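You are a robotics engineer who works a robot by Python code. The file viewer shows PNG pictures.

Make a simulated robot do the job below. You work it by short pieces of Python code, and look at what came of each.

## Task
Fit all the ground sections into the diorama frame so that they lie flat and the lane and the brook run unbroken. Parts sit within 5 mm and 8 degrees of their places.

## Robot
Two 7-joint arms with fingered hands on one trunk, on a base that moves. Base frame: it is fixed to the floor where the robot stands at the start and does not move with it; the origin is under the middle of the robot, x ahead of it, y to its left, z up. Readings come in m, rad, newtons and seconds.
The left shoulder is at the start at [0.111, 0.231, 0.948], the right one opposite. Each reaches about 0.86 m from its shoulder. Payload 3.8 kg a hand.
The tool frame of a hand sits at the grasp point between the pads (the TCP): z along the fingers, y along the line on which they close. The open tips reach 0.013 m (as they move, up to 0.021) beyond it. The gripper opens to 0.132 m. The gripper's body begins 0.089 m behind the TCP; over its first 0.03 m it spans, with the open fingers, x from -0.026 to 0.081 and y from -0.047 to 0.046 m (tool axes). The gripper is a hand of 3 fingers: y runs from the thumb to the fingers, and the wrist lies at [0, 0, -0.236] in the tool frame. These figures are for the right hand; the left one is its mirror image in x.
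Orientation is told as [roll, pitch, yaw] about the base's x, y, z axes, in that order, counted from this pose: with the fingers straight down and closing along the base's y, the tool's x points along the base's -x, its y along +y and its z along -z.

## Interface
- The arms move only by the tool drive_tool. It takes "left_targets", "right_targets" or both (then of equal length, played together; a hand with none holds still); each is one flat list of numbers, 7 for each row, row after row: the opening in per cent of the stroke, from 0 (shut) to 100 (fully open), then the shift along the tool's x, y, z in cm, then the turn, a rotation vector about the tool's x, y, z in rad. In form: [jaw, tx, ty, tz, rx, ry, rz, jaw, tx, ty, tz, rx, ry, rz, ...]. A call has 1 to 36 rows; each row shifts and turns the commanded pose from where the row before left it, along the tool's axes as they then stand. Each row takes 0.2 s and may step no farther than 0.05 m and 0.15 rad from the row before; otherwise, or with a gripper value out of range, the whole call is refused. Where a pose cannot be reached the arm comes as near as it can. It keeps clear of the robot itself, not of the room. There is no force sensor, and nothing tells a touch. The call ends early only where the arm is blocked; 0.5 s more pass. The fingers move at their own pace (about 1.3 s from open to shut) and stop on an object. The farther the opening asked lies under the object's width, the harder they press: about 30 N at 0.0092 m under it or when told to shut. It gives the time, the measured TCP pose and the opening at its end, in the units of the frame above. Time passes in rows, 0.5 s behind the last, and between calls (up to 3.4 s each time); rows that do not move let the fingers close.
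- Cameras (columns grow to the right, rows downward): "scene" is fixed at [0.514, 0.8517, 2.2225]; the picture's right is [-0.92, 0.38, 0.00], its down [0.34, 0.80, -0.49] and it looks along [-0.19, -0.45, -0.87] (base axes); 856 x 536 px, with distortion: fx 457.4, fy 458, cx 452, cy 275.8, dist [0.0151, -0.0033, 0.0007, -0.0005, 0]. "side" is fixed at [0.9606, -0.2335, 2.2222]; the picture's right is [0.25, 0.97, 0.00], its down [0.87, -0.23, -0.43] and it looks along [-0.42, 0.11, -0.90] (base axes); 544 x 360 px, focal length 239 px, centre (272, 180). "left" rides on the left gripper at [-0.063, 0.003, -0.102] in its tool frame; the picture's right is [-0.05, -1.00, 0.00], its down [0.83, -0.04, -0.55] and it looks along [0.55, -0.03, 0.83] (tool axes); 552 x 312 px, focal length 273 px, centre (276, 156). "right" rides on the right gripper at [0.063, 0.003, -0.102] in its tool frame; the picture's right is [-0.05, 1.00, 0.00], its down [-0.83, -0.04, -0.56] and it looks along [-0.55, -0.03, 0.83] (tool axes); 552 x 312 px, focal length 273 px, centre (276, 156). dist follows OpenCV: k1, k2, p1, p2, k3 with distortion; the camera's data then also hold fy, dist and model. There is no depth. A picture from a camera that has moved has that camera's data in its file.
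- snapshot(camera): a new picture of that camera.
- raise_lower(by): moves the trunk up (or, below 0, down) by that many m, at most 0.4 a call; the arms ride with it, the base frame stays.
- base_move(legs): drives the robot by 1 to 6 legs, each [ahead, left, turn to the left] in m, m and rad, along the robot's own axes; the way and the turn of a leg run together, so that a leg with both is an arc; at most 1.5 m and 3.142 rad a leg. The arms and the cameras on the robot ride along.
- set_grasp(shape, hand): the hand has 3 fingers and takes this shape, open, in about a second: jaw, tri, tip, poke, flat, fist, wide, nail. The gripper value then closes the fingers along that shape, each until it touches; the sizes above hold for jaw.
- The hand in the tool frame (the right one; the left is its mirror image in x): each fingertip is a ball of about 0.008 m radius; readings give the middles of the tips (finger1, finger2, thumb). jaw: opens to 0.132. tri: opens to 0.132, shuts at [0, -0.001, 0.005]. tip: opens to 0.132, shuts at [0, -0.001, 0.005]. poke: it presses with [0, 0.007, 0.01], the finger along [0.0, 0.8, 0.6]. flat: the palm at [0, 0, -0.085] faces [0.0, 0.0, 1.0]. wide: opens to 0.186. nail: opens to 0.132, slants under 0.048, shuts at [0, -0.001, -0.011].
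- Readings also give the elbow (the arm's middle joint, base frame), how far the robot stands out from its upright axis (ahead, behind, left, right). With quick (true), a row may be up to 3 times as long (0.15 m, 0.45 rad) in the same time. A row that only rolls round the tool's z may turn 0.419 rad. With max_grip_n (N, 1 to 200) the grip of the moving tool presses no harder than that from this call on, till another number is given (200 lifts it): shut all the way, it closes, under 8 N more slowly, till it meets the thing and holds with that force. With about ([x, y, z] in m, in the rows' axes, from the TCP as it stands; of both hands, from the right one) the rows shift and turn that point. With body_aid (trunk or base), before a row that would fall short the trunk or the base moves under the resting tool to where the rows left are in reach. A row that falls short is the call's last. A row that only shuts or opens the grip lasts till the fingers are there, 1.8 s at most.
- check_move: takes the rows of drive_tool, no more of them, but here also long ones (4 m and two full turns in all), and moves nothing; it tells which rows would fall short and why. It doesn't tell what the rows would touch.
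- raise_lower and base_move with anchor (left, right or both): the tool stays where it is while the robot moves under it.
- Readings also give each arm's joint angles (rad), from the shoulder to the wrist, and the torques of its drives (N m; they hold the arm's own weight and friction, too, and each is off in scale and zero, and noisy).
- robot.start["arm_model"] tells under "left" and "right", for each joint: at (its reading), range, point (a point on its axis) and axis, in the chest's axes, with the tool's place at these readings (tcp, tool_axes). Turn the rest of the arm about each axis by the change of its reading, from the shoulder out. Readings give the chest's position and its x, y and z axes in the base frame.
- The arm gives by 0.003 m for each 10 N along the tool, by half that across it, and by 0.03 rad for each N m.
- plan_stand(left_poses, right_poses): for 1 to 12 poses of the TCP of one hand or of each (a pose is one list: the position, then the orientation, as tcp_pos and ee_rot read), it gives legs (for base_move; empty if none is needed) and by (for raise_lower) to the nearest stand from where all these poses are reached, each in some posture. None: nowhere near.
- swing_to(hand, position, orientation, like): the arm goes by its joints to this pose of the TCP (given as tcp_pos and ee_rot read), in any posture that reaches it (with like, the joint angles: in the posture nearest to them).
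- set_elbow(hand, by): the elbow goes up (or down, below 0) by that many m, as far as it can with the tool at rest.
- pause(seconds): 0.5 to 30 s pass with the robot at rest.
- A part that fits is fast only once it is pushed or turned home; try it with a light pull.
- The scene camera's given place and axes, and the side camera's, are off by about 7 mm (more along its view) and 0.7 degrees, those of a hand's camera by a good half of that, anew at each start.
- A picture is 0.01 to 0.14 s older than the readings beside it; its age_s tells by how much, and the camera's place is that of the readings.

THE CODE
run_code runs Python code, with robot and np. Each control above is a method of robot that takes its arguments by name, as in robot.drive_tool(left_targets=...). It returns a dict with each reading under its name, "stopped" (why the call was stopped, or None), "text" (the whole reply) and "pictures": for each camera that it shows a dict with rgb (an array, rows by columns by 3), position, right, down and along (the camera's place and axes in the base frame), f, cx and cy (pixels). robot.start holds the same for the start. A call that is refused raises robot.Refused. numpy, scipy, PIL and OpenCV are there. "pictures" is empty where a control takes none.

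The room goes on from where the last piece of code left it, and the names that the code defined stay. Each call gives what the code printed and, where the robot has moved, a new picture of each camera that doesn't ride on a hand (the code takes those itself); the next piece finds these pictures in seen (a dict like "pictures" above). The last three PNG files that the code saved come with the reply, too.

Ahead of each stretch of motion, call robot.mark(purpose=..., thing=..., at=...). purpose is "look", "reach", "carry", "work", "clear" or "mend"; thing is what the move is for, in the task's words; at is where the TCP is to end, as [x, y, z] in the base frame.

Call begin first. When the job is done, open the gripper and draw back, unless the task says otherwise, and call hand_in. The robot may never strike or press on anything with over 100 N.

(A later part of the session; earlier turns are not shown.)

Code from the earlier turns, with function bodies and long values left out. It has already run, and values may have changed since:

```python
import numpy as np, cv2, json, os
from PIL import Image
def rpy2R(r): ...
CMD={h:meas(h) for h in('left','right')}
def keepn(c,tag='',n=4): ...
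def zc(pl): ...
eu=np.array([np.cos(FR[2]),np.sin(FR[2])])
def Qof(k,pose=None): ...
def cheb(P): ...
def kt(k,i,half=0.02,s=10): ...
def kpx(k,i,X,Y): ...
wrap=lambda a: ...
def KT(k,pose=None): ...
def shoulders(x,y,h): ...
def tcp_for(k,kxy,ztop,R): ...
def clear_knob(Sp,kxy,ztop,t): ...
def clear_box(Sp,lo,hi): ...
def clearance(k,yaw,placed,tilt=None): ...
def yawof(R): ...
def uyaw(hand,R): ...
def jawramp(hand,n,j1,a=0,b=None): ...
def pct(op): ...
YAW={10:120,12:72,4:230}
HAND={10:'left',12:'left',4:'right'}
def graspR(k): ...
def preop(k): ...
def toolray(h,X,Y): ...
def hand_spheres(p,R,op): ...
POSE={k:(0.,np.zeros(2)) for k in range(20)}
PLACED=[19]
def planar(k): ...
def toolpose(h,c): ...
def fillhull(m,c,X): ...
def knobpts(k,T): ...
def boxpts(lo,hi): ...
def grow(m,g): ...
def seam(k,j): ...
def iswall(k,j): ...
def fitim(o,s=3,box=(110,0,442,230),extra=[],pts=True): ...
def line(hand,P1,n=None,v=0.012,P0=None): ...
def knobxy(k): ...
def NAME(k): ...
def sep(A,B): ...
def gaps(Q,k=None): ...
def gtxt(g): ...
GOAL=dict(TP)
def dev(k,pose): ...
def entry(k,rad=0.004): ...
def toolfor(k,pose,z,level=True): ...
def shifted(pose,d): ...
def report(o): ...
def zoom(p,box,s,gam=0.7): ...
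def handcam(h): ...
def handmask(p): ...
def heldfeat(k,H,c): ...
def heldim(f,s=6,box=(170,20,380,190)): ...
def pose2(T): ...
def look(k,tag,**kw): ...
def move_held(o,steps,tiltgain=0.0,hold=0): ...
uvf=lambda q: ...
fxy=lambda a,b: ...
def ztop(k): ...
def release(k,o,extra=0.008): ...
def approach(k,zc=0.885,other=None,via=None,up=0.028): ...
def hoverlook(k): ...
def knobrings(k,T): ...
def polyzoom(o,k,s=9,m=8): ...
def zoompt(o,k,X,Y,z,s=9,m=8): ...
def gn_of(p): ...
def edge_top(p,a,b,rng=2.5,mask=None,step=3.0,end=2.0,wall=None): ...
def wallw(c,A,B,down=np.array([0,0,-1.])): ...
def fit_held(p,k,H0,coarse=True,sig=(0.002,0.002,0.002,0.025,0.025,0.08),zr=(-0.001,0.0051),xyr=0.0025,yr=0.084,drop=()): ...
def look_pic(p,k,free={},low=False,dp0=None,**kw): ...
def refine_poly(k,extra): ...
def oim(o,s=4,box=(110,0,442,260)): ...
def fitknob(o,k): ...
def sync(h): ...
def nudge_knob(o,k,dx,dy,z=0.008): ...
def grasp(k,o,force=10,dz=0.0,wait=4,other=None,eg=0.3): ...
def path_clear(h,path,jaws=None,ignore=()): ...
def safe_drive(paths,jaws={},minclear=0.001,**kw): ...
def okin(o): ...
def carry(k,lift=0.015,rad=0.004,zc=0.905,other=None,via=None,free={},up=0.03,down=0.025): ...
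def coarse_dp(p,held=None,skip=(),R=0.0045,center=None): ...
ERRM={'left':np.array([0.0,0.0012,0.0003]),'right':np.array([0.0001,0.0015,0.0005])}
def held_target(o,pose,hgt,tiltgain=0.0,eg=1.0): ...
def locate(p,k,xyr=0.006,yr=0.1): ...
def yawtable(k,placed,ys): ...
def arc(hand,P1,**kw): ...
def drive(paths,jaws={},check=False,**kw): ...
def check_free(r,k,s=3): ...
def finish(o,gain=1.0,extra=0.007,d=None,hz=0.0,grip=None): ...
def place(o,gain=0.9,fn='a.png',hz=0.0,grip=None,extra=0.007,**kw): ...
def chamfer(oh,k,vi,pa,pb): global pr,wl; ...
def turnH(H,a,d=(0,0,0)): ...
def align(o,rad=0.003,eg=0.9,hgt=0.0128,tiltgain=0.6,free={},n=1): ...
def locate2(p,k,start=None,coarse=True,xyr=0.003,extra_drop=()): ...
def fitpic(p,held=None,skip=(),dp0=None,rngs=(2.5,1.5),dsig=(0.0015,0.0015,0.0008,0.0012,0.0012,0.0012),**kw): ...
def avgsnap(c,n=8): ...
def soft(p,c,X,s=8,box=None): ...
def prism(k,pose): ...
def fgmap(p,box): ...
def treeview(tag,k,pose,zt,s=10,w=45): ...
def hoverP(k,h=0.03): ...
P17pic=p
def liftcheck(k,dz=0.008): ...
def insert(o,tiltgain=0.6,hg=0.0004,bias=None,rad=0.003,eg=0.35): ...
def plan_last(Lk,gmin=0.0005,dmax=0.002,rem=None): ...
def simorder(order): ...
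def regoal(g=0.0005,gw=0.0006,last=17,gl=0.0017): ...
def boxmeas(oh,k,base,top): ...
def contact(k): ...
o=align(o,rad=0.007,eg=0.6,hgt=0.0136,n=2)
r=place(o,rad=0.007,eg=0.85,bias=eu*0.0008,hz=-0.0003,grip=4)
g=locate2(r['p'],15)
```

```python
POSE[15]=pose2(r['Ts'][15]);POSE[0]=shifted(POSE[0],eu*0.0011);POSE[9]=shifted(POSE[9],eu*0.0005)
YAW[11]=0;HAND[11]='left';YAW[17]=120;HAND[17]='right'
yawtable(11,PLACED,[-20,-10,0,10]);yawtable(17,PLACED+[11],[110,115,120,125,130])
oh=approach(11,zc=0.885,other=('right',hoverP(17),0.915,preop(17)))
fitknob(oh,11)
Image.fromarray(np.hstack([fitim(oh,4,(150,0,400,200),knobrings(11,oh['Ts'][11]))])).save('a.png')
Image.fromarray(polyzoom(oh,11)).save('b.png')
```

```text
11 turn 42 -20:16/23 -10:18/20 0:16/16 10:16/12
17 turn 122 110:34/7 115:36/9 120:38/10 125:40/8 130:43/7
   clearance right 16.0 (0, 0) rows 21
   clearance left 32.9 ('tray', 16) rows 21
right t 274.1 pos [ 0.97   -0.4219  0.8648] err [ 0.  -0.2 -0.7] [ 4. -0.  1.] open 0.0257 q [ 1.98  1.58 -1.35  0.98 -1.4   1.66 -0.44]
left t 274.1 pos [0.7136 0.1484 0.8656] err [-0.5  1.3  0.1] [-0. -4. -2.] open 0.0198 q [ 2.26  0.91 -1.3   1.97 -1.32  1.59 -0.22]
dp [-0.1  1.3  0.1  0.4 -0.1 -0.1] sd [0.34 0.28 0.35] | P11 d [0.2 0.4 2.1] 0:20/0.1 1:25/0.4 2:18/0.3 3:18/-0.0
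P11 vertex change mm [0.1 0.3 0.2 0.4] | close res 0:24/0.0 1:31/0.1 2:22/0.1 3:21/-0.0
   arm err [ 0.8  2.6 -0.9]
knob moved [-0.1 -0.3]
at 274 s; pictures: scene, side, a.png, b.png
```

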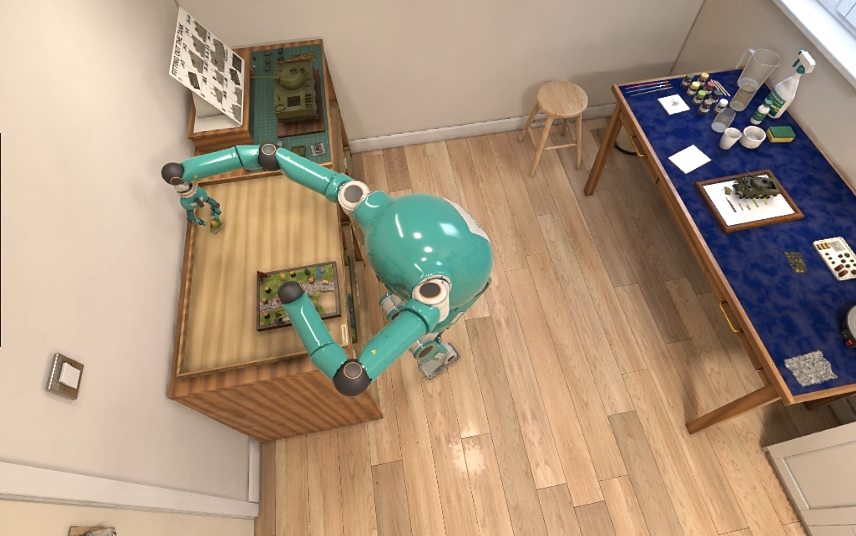

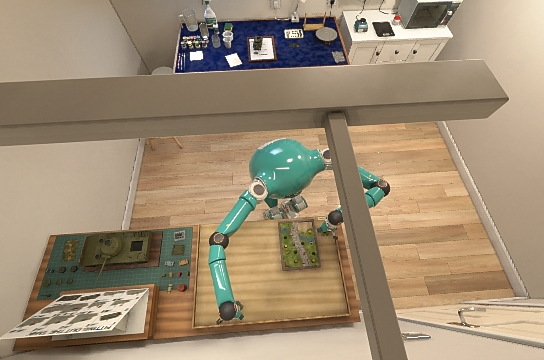

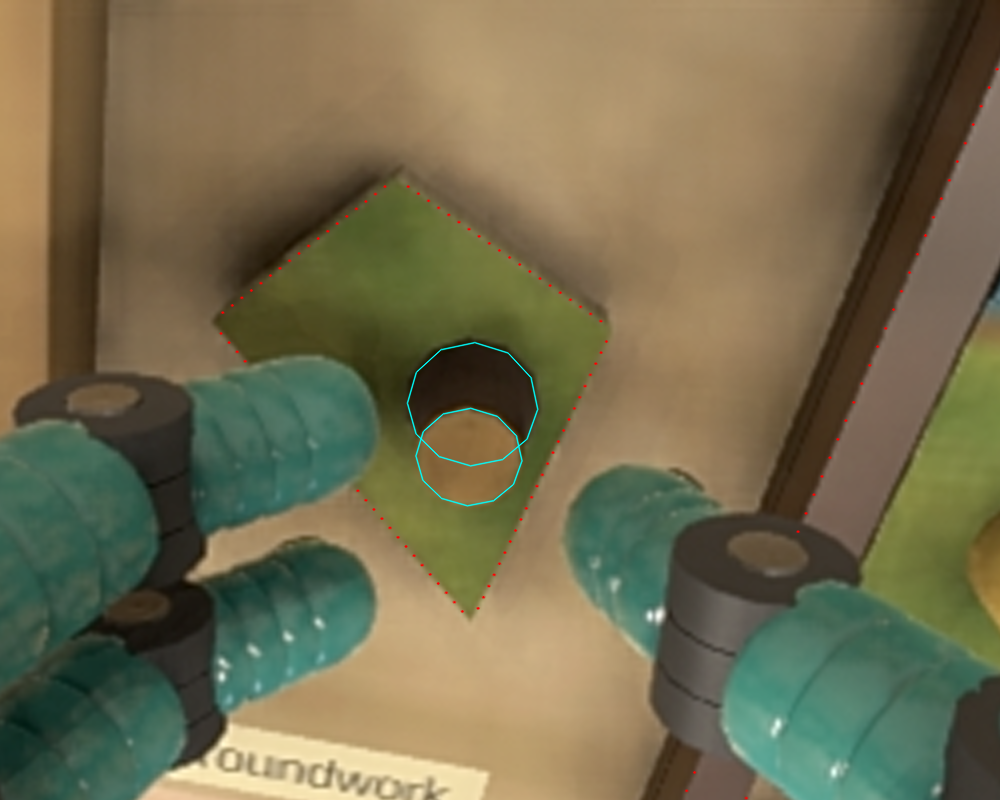

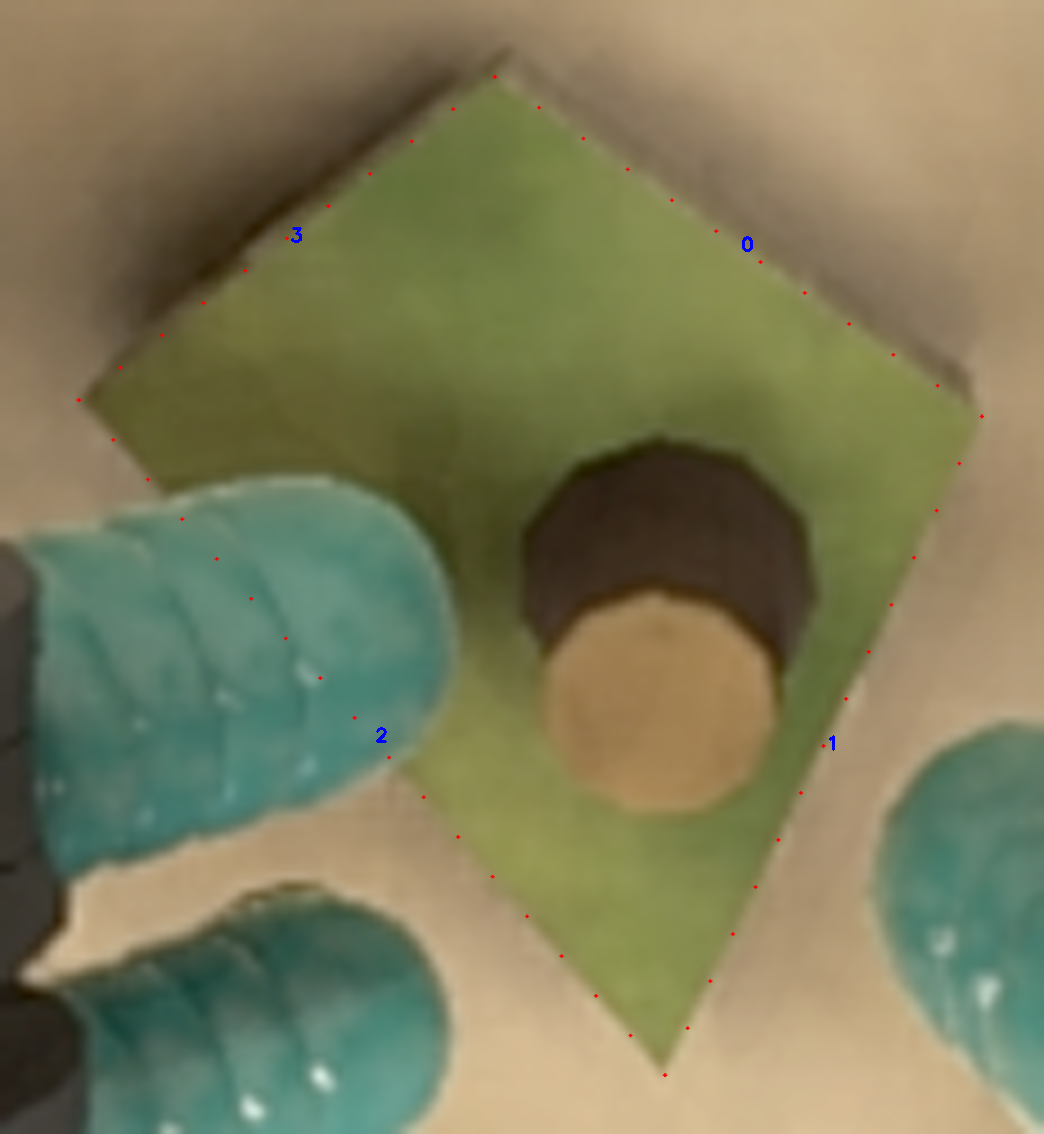

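```python
oh11=oh
f=grasp(11,oh11,dz=0.0016,wait=6,eg=0.5)
Image.fromarray(heldim(f,4,(150,0,400,200))).save('a.png')
oh17=hoverlook(17)
Image.fromarray(polyzoom(oh17,17)).save('b.png')
o17b=fitpic(P17pic,free={17:0.0004},skip=(16,),update=False)
Image.fromarray(polyzoom(o17b,17)).save('c.png')
```

```text
clearance left 15.4 ('tray', 3) rows 11
left t 277.1 pos [0.7137 0.1474 0.8369] err [-0.1  1.5 -0.4] [-0. -4. -2.] open 0.0037 q [ 2.22  0.9  -1.33  2.   -1.38  1.55 -0.2 ]
tips [[-0.0122, 0.0111, 0.0056], [0.0117, 0.0091, 0.0052], [0.0, -0.0095, 0.0041]]
held d [  0.3   1.    0.2   8.9  -4.1 -12.1] sd [ 0.2  0.1  0.4 10.   8.5  4.6] t0:30/0.0 b0:2/0.1 t1:20/0.0 t2:12/0.0 t3:14/-0.0
tool-target mm [-0.5  0.5 -1.4] arm err [-0.1  1.7 -1.5] knob in tool [-0.2  3.  15.2] expected open 0.0075
dp [ 0.   0.8 -1.  -0.2 -0.1 -0. ] sd [0.44 0.43 0.6 ] | P17 d [-0.  -0.1  3. ] 0:32/-0.1 1:15/-0.1 2:11/0.0 3:25/-1.4
P17 vertex change mm [0.3 0.2 0.2 0.8 0.8] | close res 0:39/-0.1 1:18/0.0 2:14/-0.0 3:30/-0.1 4:3/0.2
   arm err [-0.2  0.8 -1.4]
Traceback (most recent call last):
  File "code153", line 7, in <module>
    Image.fromarray(polyzoom(o17b,17)).save('c.png')
                    ~~~~~~~~^^^^^^^^^
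  File "code50", line 4, in polyzoom
    uv=proj(o['c'],o['V'][k]);x0,y0=np.maximum(uv.min(0).astype(int)-m,0);x1,y1=uv.max(0).astype(int)+m
                   ~~~~~~^^^
KeyError: 17
at 277 s; pictures: scene, side, a.png, b.png
```

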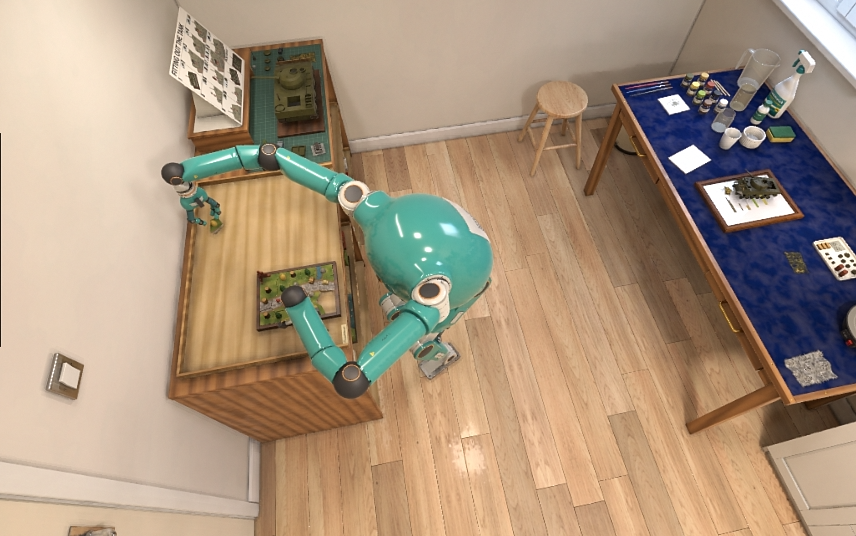

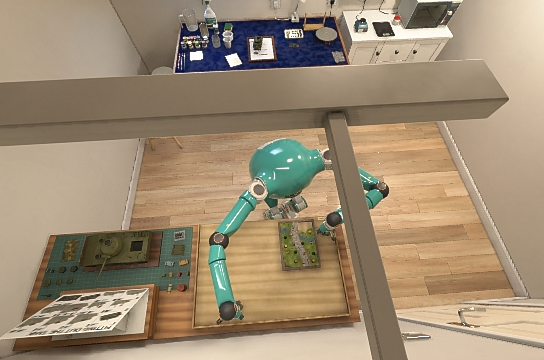

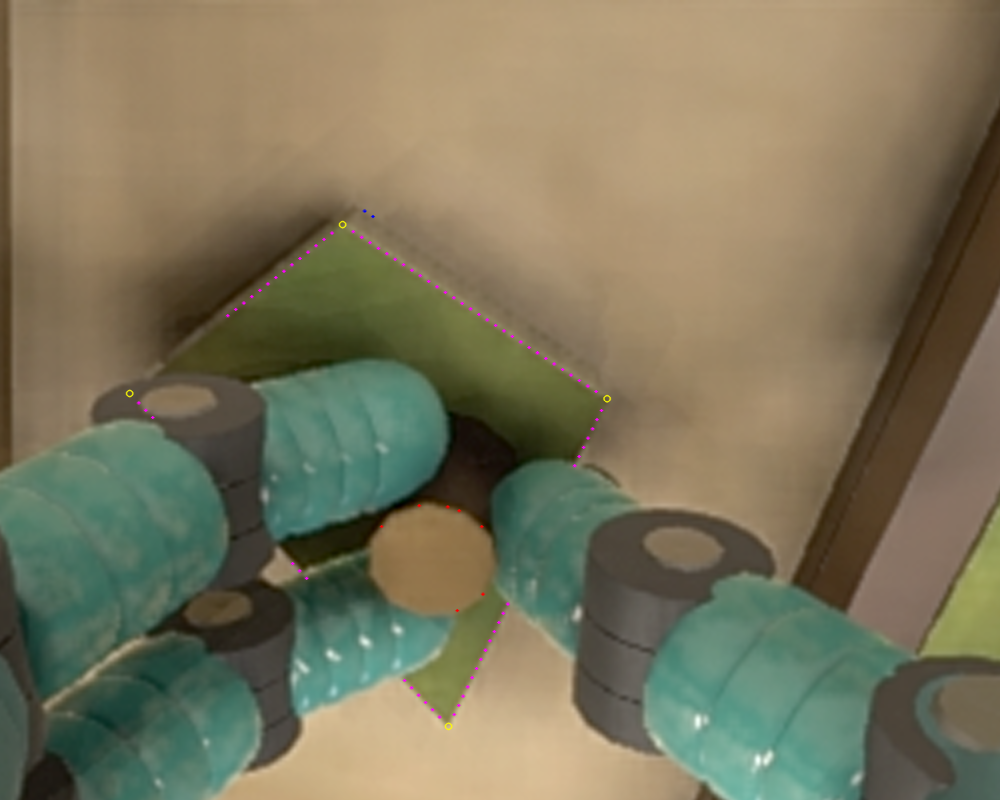

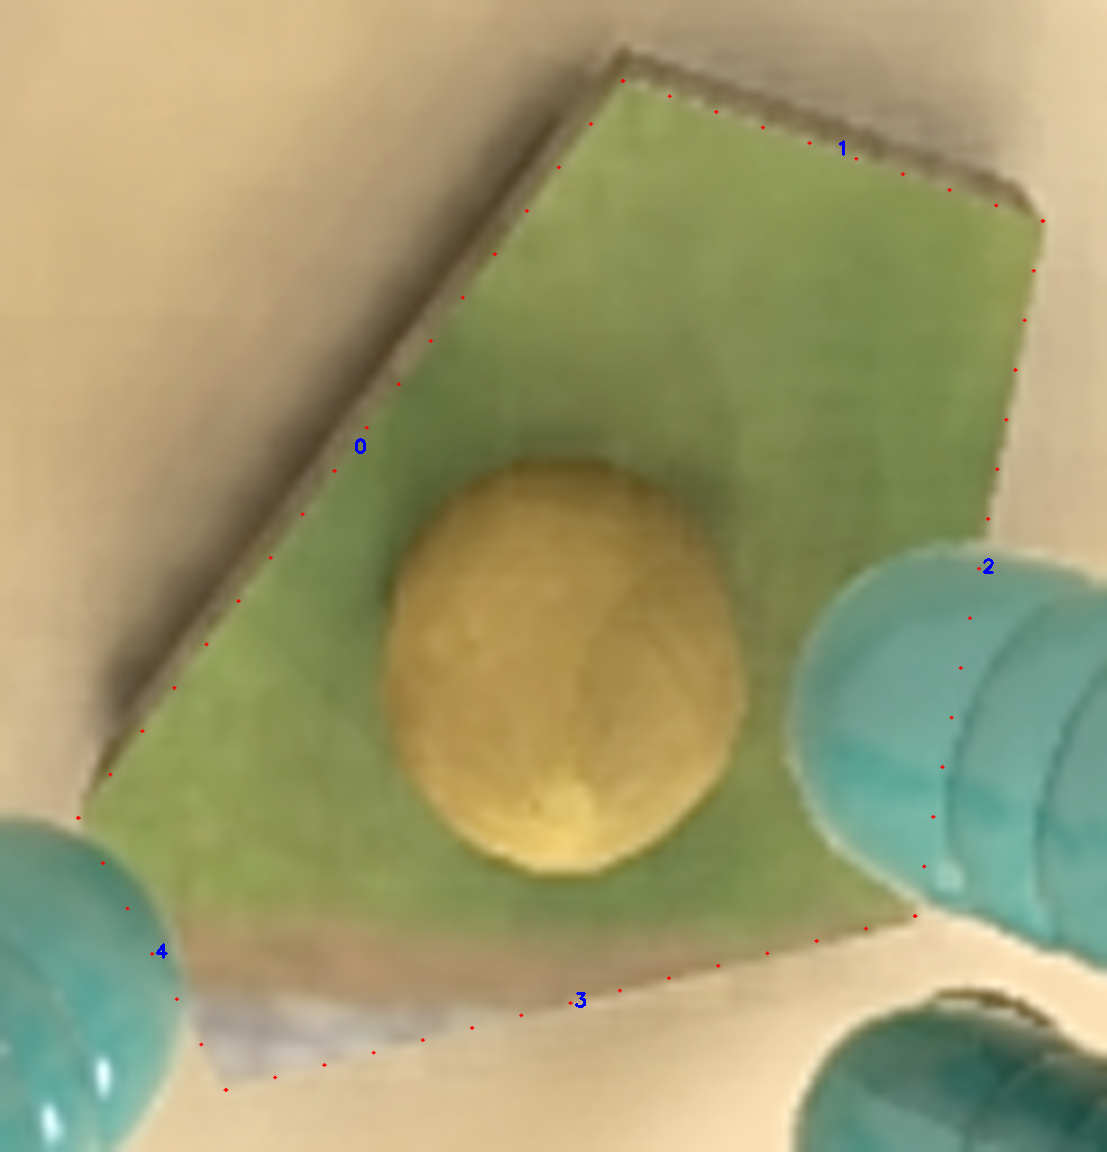

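```python
regoal.__defaults__=(0.0005,0.0003,17,0.0017)
regoal();print({k:dev(k,GOAL[k]).tolist() for k in(11,17)},simorder([11,17]))
o=carry(11,zc=0.885,rad=0.006,lift=0.016,up=0.03,down=0.02,free={15:0.0005,3:0.0003,13:0.0003})
Image.fromarray(oim(o,3,(60,0,500,312))).save('a.png')
```

```text
{11: [-0.3, 1.2, -0.1], 17: [0.1, 0.6, -0.1]} [(11, np.float64(2.5)), (17, np.float64(1.2))]
goal dev [-0.3  1.2 -0.1] gaps 15:1.9 near:1.1 left:0.2 | entry [ 1.6 -5.8] 15:2.4 near:2.7 left:6.0
   clearance left 10.3 (15, 6) rows 10
left t 279.5 pos [0.6563 0.0575 0.8617] err [ 2.  -0.9  1.9] [0. 1. 2.] open 0.004 q [ 2.39  0.68 -1.36  2.03 -1.27  1.48  0.78]
held d [-0.1  0.  -0.3 19.7  5.4 -2.7] sd [ 0.2  0.2  0.4 12.   9.   4.9] t0:30/-0.0 b0:28/-0.2 t1:18/0.0 t2:11/-0.0 t3:21/0.0
dp [-0.8  2.6 -0.2  0.8  0.  -0.3] sd [0.25 0.2  0.28] | P3 d [-0.1  0.1  0.6] 5:19/-0.0 | P13 d [ 0.   0.  -0.5] 0:4/-0.0 | P15 d [ 0.3 -0.3  0.6] 2:3/-0.1 4:14/0.0 5:23/-0.0
   vs goal u,v 1.9 -5.1 th 0.2; height 16.6; tilt [-0.8  1.4] gaps 15:2.1 near:2.9 left:5.4 | arm err [0.2 0.9 0.3] [-0.  2.  1.]
at 279 s; pictures: scene, side, a.png
```

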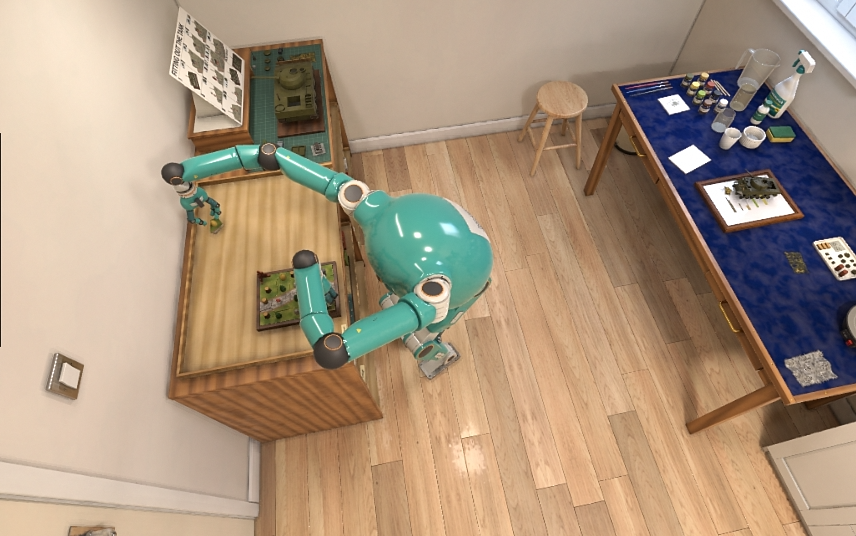

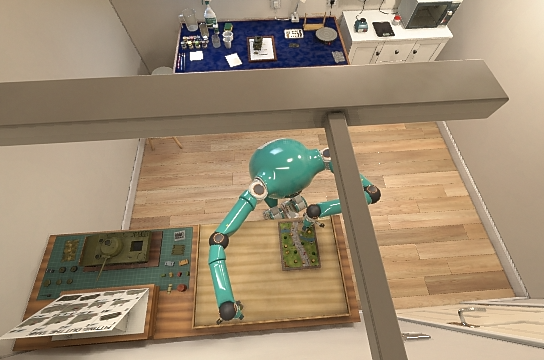

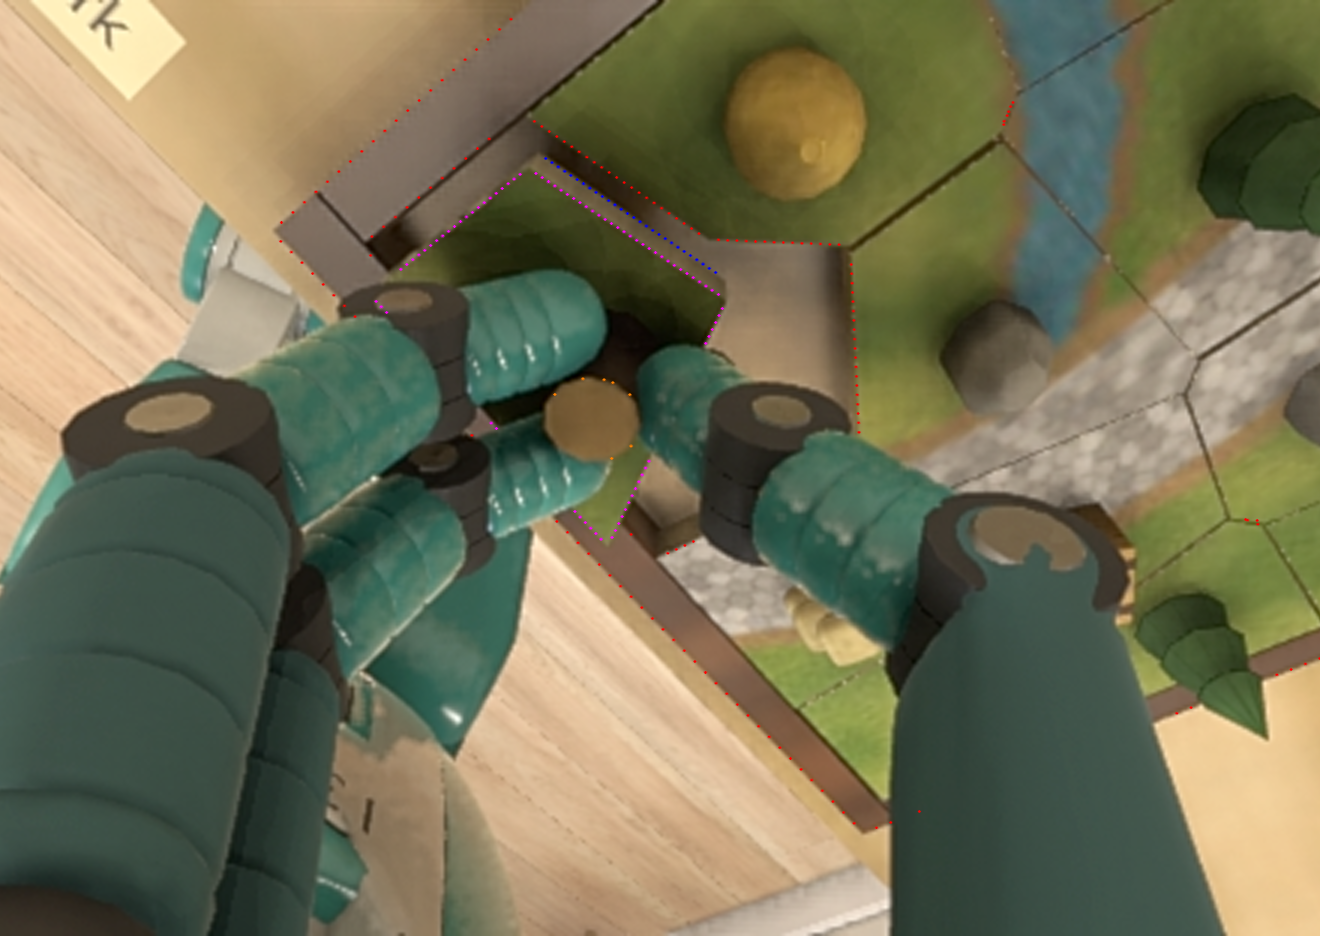

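```python
r=place(o,rad=0.0055,eg=0.7,bias=-eu*0.0008,hz=-0.0003,grip=4)
g=locate2(r['p'],11);print(dev(11,POSE[11]))
```

```text
entry gaps 15:2.6 near:2.5 left:5.5 goal gaps 15:2.9 near:0.3 left:0.2
left t 280.9 pos [0.6541 0.062  0.8438] err [ 1.4 -1.4  0.2] [-5. -3. -4.] open 0.0041 q [ 2.36  0.68 -1.39  2.05 -1.31  1.47  0.79]
held d [ 0.2 -0.5 -0.1 -1.2  0.3 -9.6] sd [0.3 0.2 0.4 9.2 9.8 7.8] t1:18/0.0
dp [-1.2  1.6 -0.6  0.4  0.2  0.4] sd [0.23 0.2  0.26]
   vs goal u,v 0.5 -0.9 th 0.3; height -0.3; tilt [-0.5  0.9] gaps 15:2.6 near:0.7 left:1.2 | arm err [ 0.3  0.6 -0.4] [-6. -2. -3.]
open 0.0155 dp [-0.9  1.2  0.5 -0.1 -0.1 -0.2] sd [0.23 0.19 0.25] | P11 d [ 0.3 -0.7  9.2] 1:19/-0.1
   placed: dev [-0.7  0.6  0.4] gaps 15:2.5 near:0.5 left:0.9
held d [-0.1 -0.1  0.  -0.2 -0.   0.1] sd [0.3 0.1 0.3 2.9 3.  7.8] t1:22/0.1
   dev [-0.5  0.5  0.4] 15:2.4 near:0.7 left:1.0
[-0.7  0.6  0.4]
at 283 s; pictures: scene, side, a.png
```

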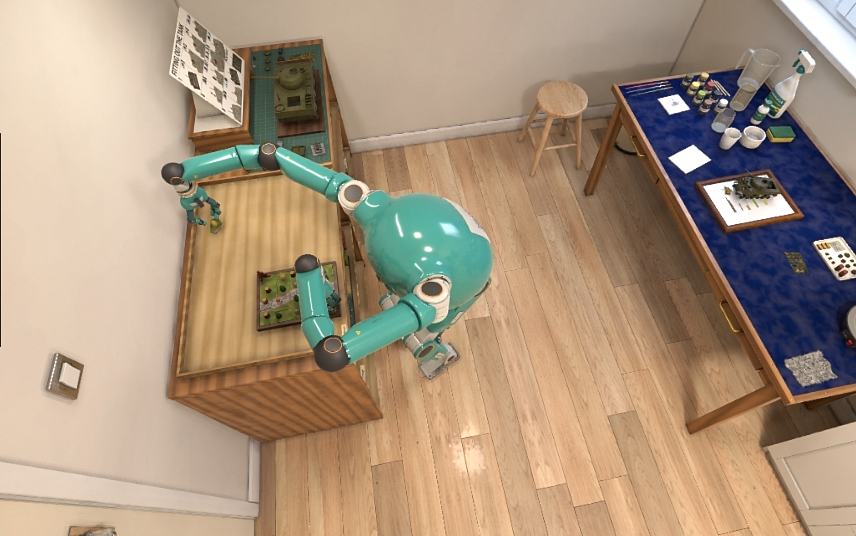

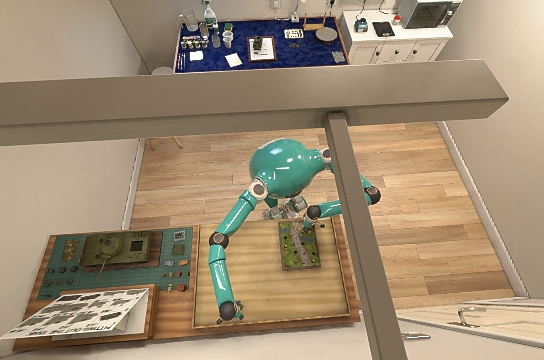

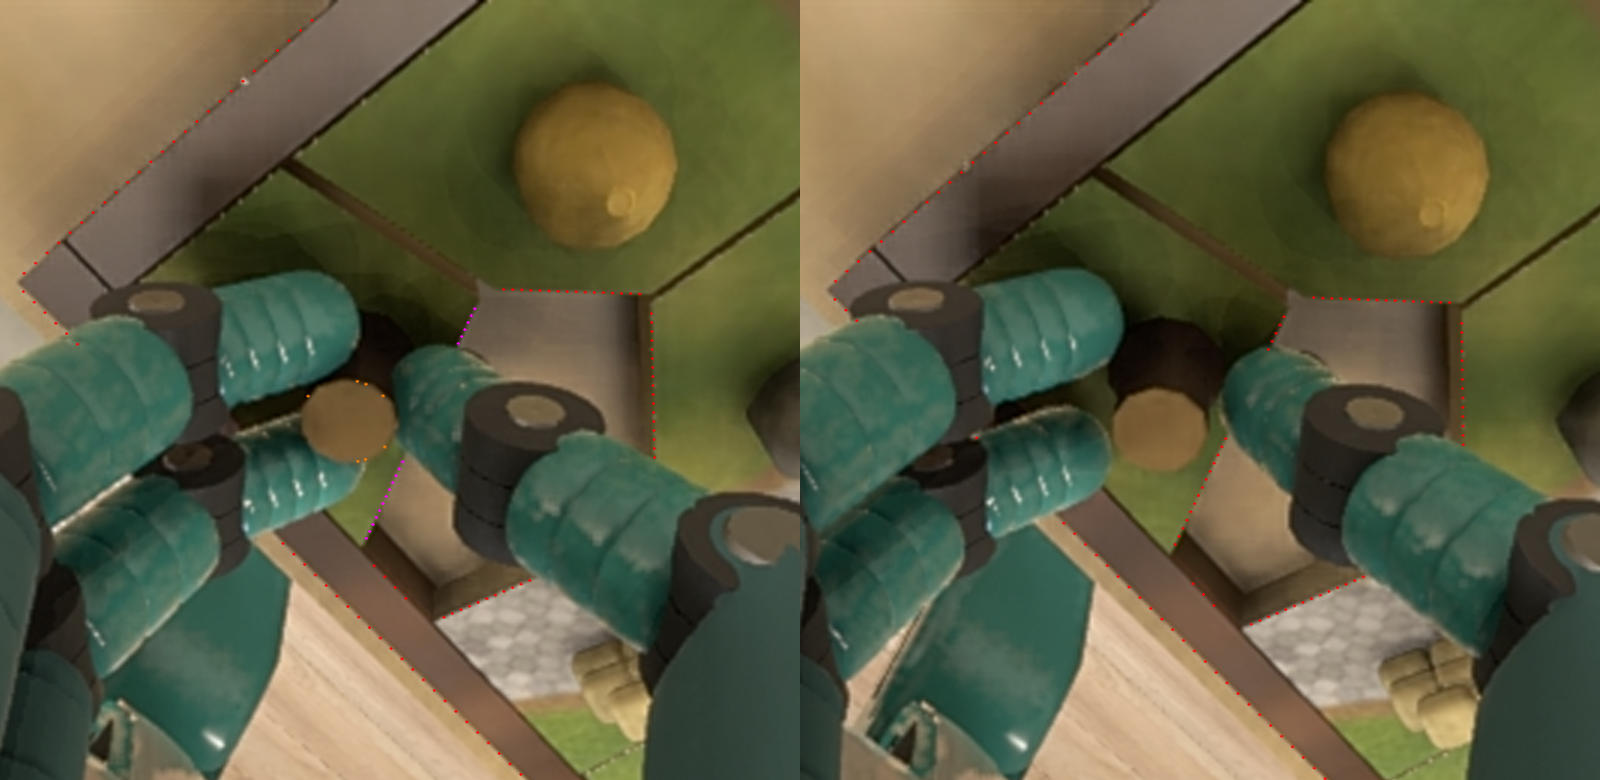

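```python
r2=fitpic(r['p'],free={11:0.0005,15:0.0003,3:0.0003,13:0.0003});print(r2['txt'])
regoal();print(dev(17,GOAL[17]),gtxt(gaps(Qof(17,GOAL),17)));d=entry(17,0.002);print(d,gtxt(gaps(Qof(17,GOAL)+d,17)))
oh=fitpic(keepn('right','hover17b'),free={17:0.0004},rngs=(2,1.5));print(oh['txt'],((oh['tool'][0]-CMD['right'][0])*1000).round(1))
Image.fromarray(fitim(oh,4,(150,0,400,200),knobrings(17,oh['Ts'][17]))).save('b.png')
```

```text
dp [-0.9  1.1  0.5 -0.1 -0.  -0.2] sd [0.23 0.19 0.26] | P3 d [ 0.1 -0.1 -0.5] 5:14/0.1 | P11 d [ 0.  -0.1  0.6] 1:19/-0.0 | P13 d [-0.  -0.1  1.3] 0:14/0.1 | P15 d [ 0.1 -0.  -1. ] 2:3/-0.0 4:16/0.1
[0.1 0.4 0. ] 13:1.4 3:1.1 15:1.7 11:1.0 near:1.6
[-0.00040958 -0.00028679] 13:1.0 3:1.3 15:2.2 11:1.1 near:1.2
dp [ 0.1  0.5 -0.8 -0.1 -0.1 -0. ] sd [0.43 0.43 0.38] | P17 d [-0.  -0.  -0.5] 0:32/-0.1 1:15/-0.0 2:11/-0.0 3:25/-0.2 4:2/0.1 [-0.2  0.9 -1.5]
at 283 s; pictures: b.png
```

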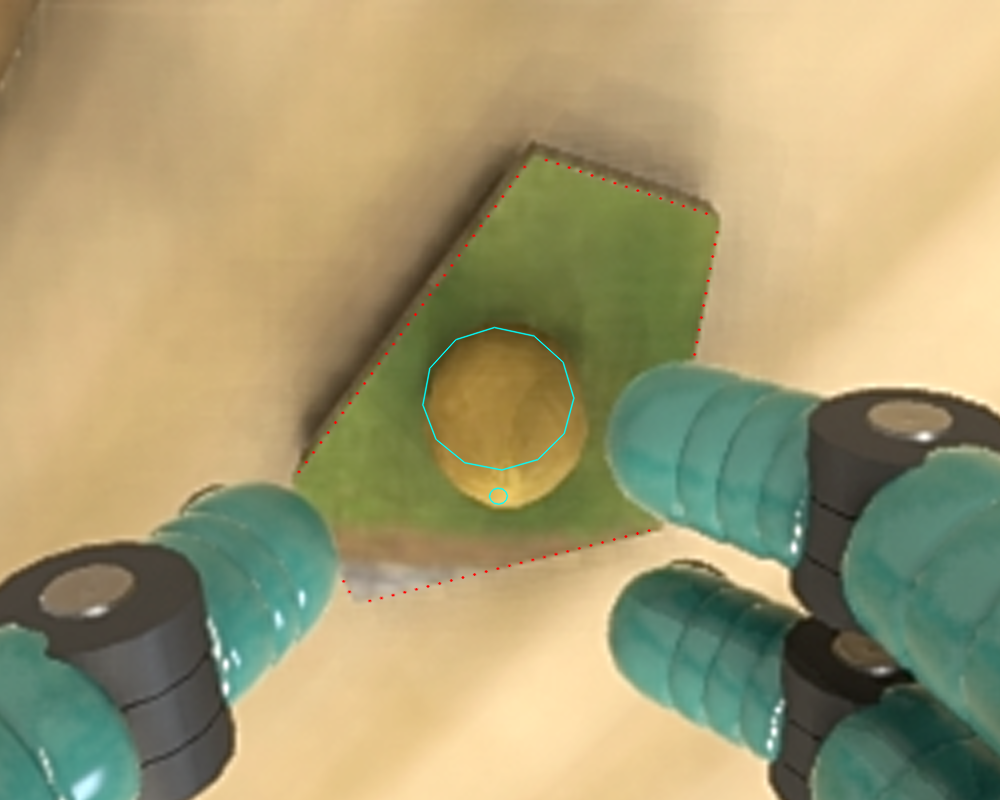

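```python
nudge_knob(oh,17,2.2,-0.6,0.008)
Pw=(np.array([0.79,0.235,0.95]),rpy2R([0,0,yawof(CMD['left'][1])]))
f=grasp(17,oh,dz=0.0017,eg=0.5,other=('left',Pw,0.95,100))
Image.fromarray(heldim(f,4,(150,0,400,200))).save('a.png')
pl_=keepn('left','park');Image.fromarray(zoom(pl_,(0,0,552,312),3)).save('b.png')
```

```text
clearance left 19.4 (15, 0) rows 15
   clearance right 37.8 ('tray', 3) rows 15
left t 286.2 pos [0.7924 0.2362 0.9511] err [2.4 1.2 1.1] [4. 3. 0.] open 0.1145 q [ 2.35  1.02 -1.29  1.61 -1.25  1.77  0.07]
right t 286.2 pos [ 0.9695 -0.4238  0.8367] err [ 0.3 -0.7 -1. ] [ 4. -0.  1.] open 0.0092 q [ 1.91  1.59 -1.36  1.   -1.37  1.59 -0.44]
tips [[0.0123, 0.0129, 0.0053], [-0.012, 0.0128, 0.0054], [-0.0001, -0.0141, 0.004]]
held d [  0.4   0.4   0.1  -3.2  -0.9 -19.3] sd [ 0.2  0.2  0.5 14.5 12.1  7.4] t0:30/-0.0 t1:22/-0.0 b1:20/0.1 t2:11/0.0 t3:21/-0.0
tool-target mm [ 0.1 -1.2 -1.4] arm err [ 0.  -0.8 -1.8] knob in tool [-0.7  1.9 15.2] expected open 0.0142
at 286 s; pictures: scene, side, a.png, b.png
```

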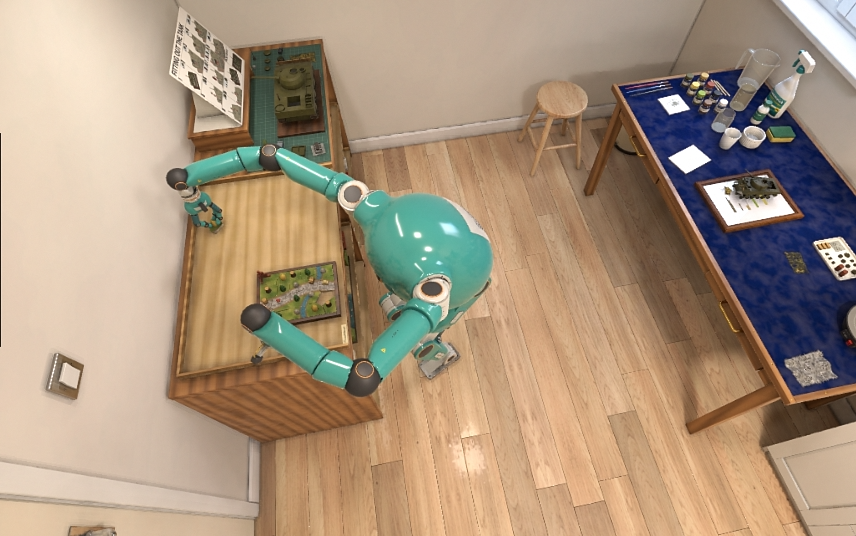

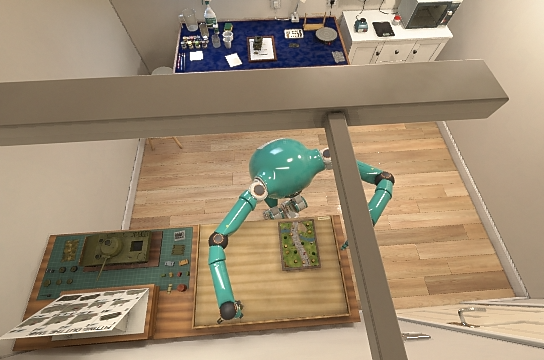

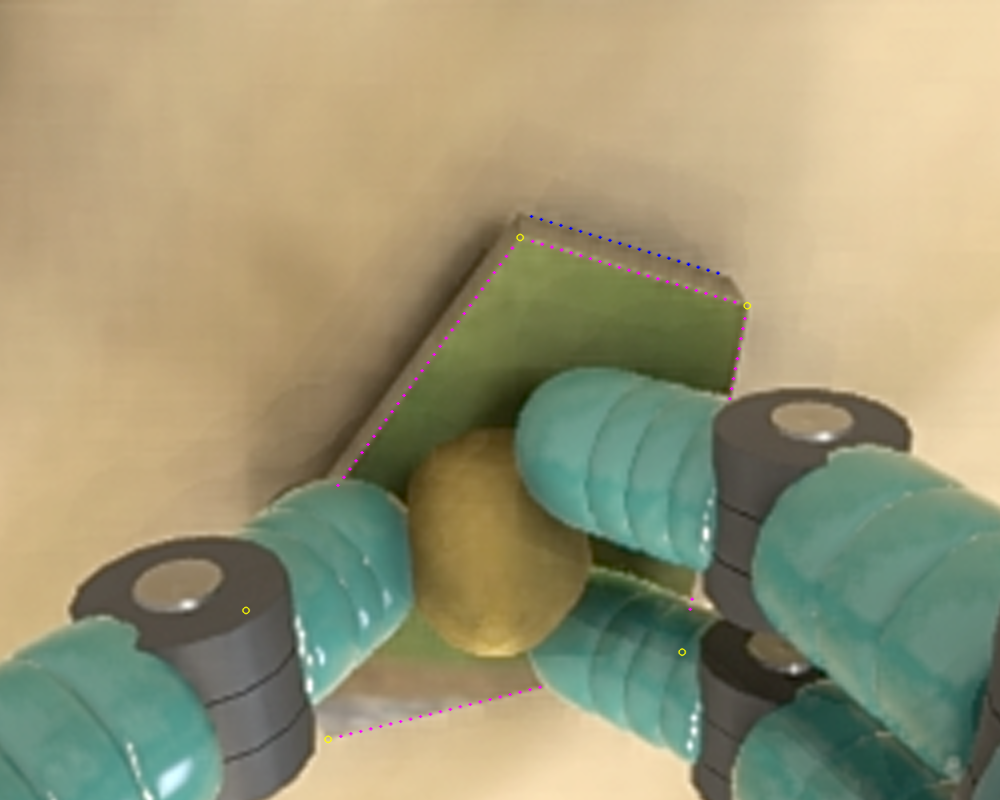

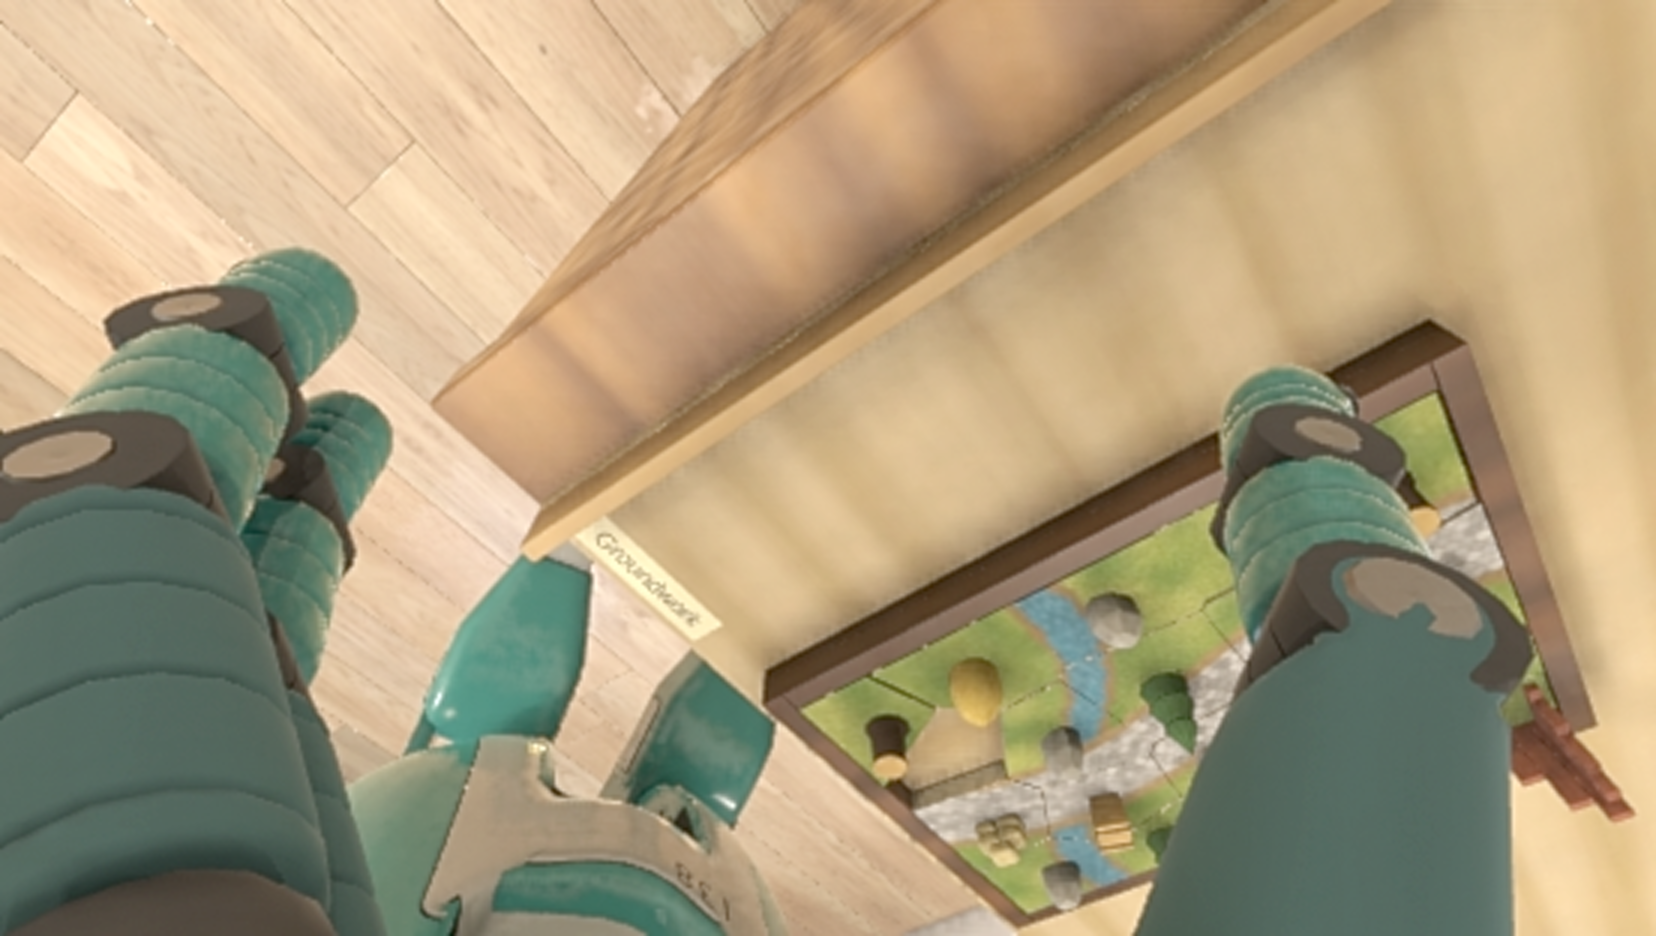

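```python
o=carry(17,zc=0.908,rad=0.0005,lift=0.017,up=0.03,down=0.03,free={15:0.0003,3:0.0003,13:0.0003,11:0.0005})
Image.fromarray(oim(o,3,(60,0,500,312))).save('a.png')
```

```text
goal dev [0.1 0.4 0. ] gaps 13:1.4 3:1.1 15:1.7 11:1.0 near:1.6 | entry [-0.4 -0.4] 13:1.0 3:1.3 15:2.2 11:1.1 near:1.2
   clearance right 8.9 ('ruin', 12) rows 21
right t 291.0 pos [0.6536 0.0343 0.8599] err [-1.3 -1.5 -0.9] [-0. -1.  1.] open 0.0091 q [ 2.21  0.98 -1.18  2.3  -1.28  1.6  -0.58]
held d [ 0.2 -0.  -0.3 -2.6  5.3 -8.6] sd [ 0.2  0.2  0.6 18.8 14.4  9.1] t0:28/-0.1 t1:22/-0.0 b1:20/0.2 t2:10/-0.1 t3:20/0.0
dp [-0.5  0.5  0.1  0.3  0.  -0.2] sd [0.28 0.32 0.36] | P11 d [ 0.  -0.1 -6.8] 1:30/-0.0 | P15 d [ 0.1 -0.1  1.4] 2:4/-0.1 4:16/-0.0
   vs goal u,v -1.5 -0.8 th 0.6; height 16.8; tilt [-0.6 -0.1] gaps 13:0.2 3:2.0 15:3.1 11:1.0 near:0.0 | arm err [-1.5 -0.5 -0.5] [ 0. -1.  2.]
at 291 s; pictures: scene, side, a.png
```

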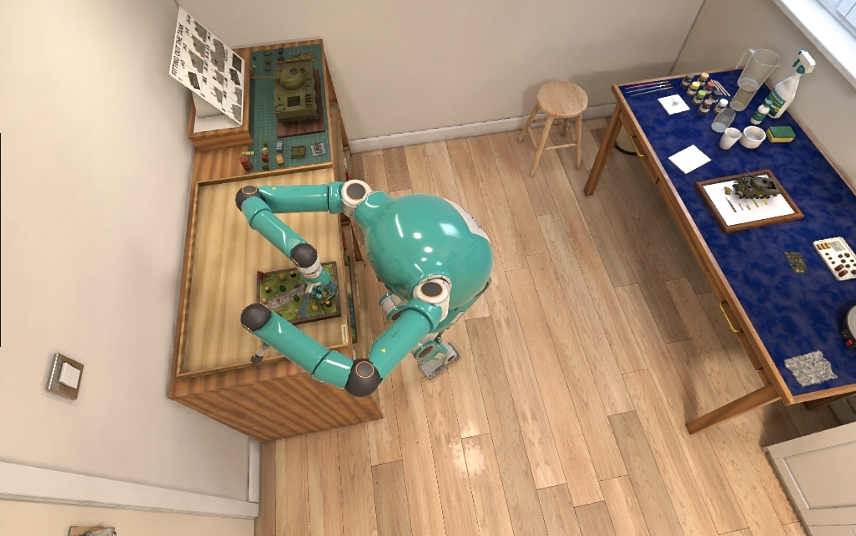

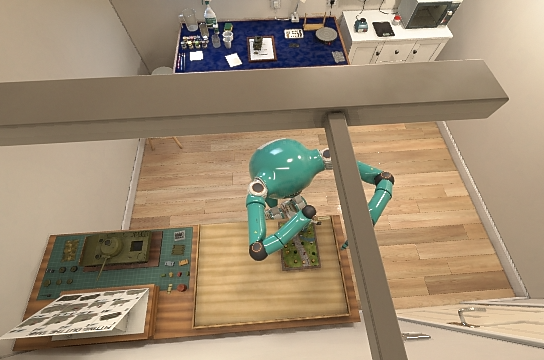

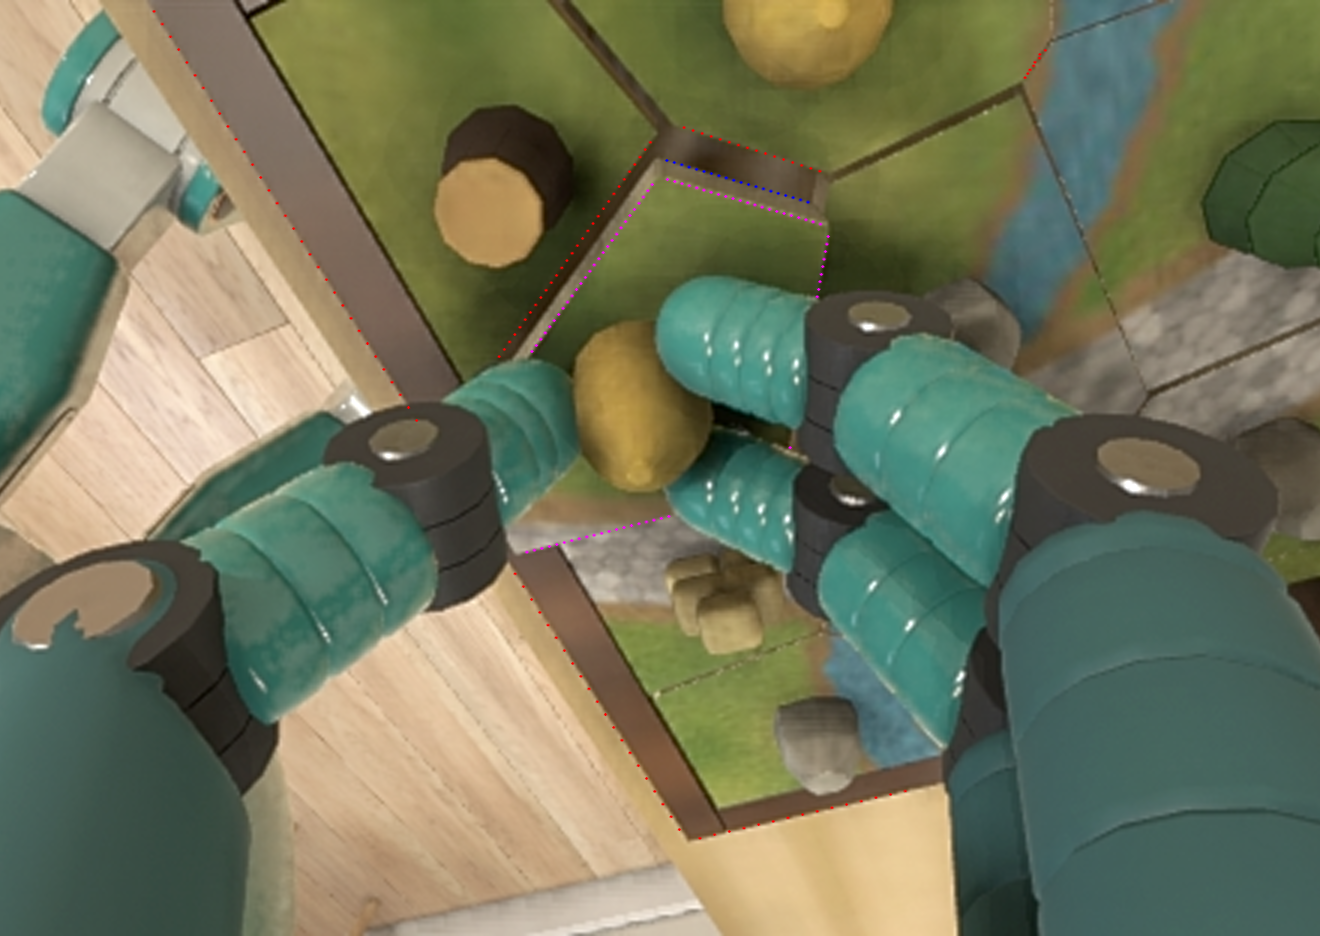

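```python
ERRM['right']=np.array([-0.0007,0.001,0.0001])
o=align(o,rad=0.0005,eg=0.5,hgt=0.0134,n=2,free={15:0.0002,11:0.0003})
Image.fromarray(oim(o,3,(60,0,500,312))).save('a.png')
```

```text
right t 291.9 pos [0.6552 0.0346 0.8558] err [-1.2 -1.  -1.3] [3. 2. 2.] open 0.0091 q [ 2.19  0.98 -1.19  2.29 -1.29  1.6  -0.58]
held d [ 0.  -0.  -0.1 -4.5  0.7 -2.5] sd [ 0.2  0.2  0.5 15.3 12.3  8.1] t0:27/-0.0 t1:22/-0.0 b1:20/0.3 t2:10/-0.0 t3:20/0.0
dp [ 0.5  0.8 -0.8  0.5 -0.2 -0.2] sd [0.25 0.26 0.33] | P11 d [ 0.  -0.  -1.2] 1:25/-0.1 | P15 d [ 0.  -0.   0.9] 2:4/-0.2 4:17/0.1
   vs goal u,v 0.4 -0.2 th 0.1; height 13.1; tilt [-0.4 -0.1] gaps 13:1.2 3:0.7 15:1.6 11:1.5 near:2.0 | arm err [-0.8 -0.  -0.6] [4. 1. 1.]
at 292 s; pictures: scene, side, a.png
```

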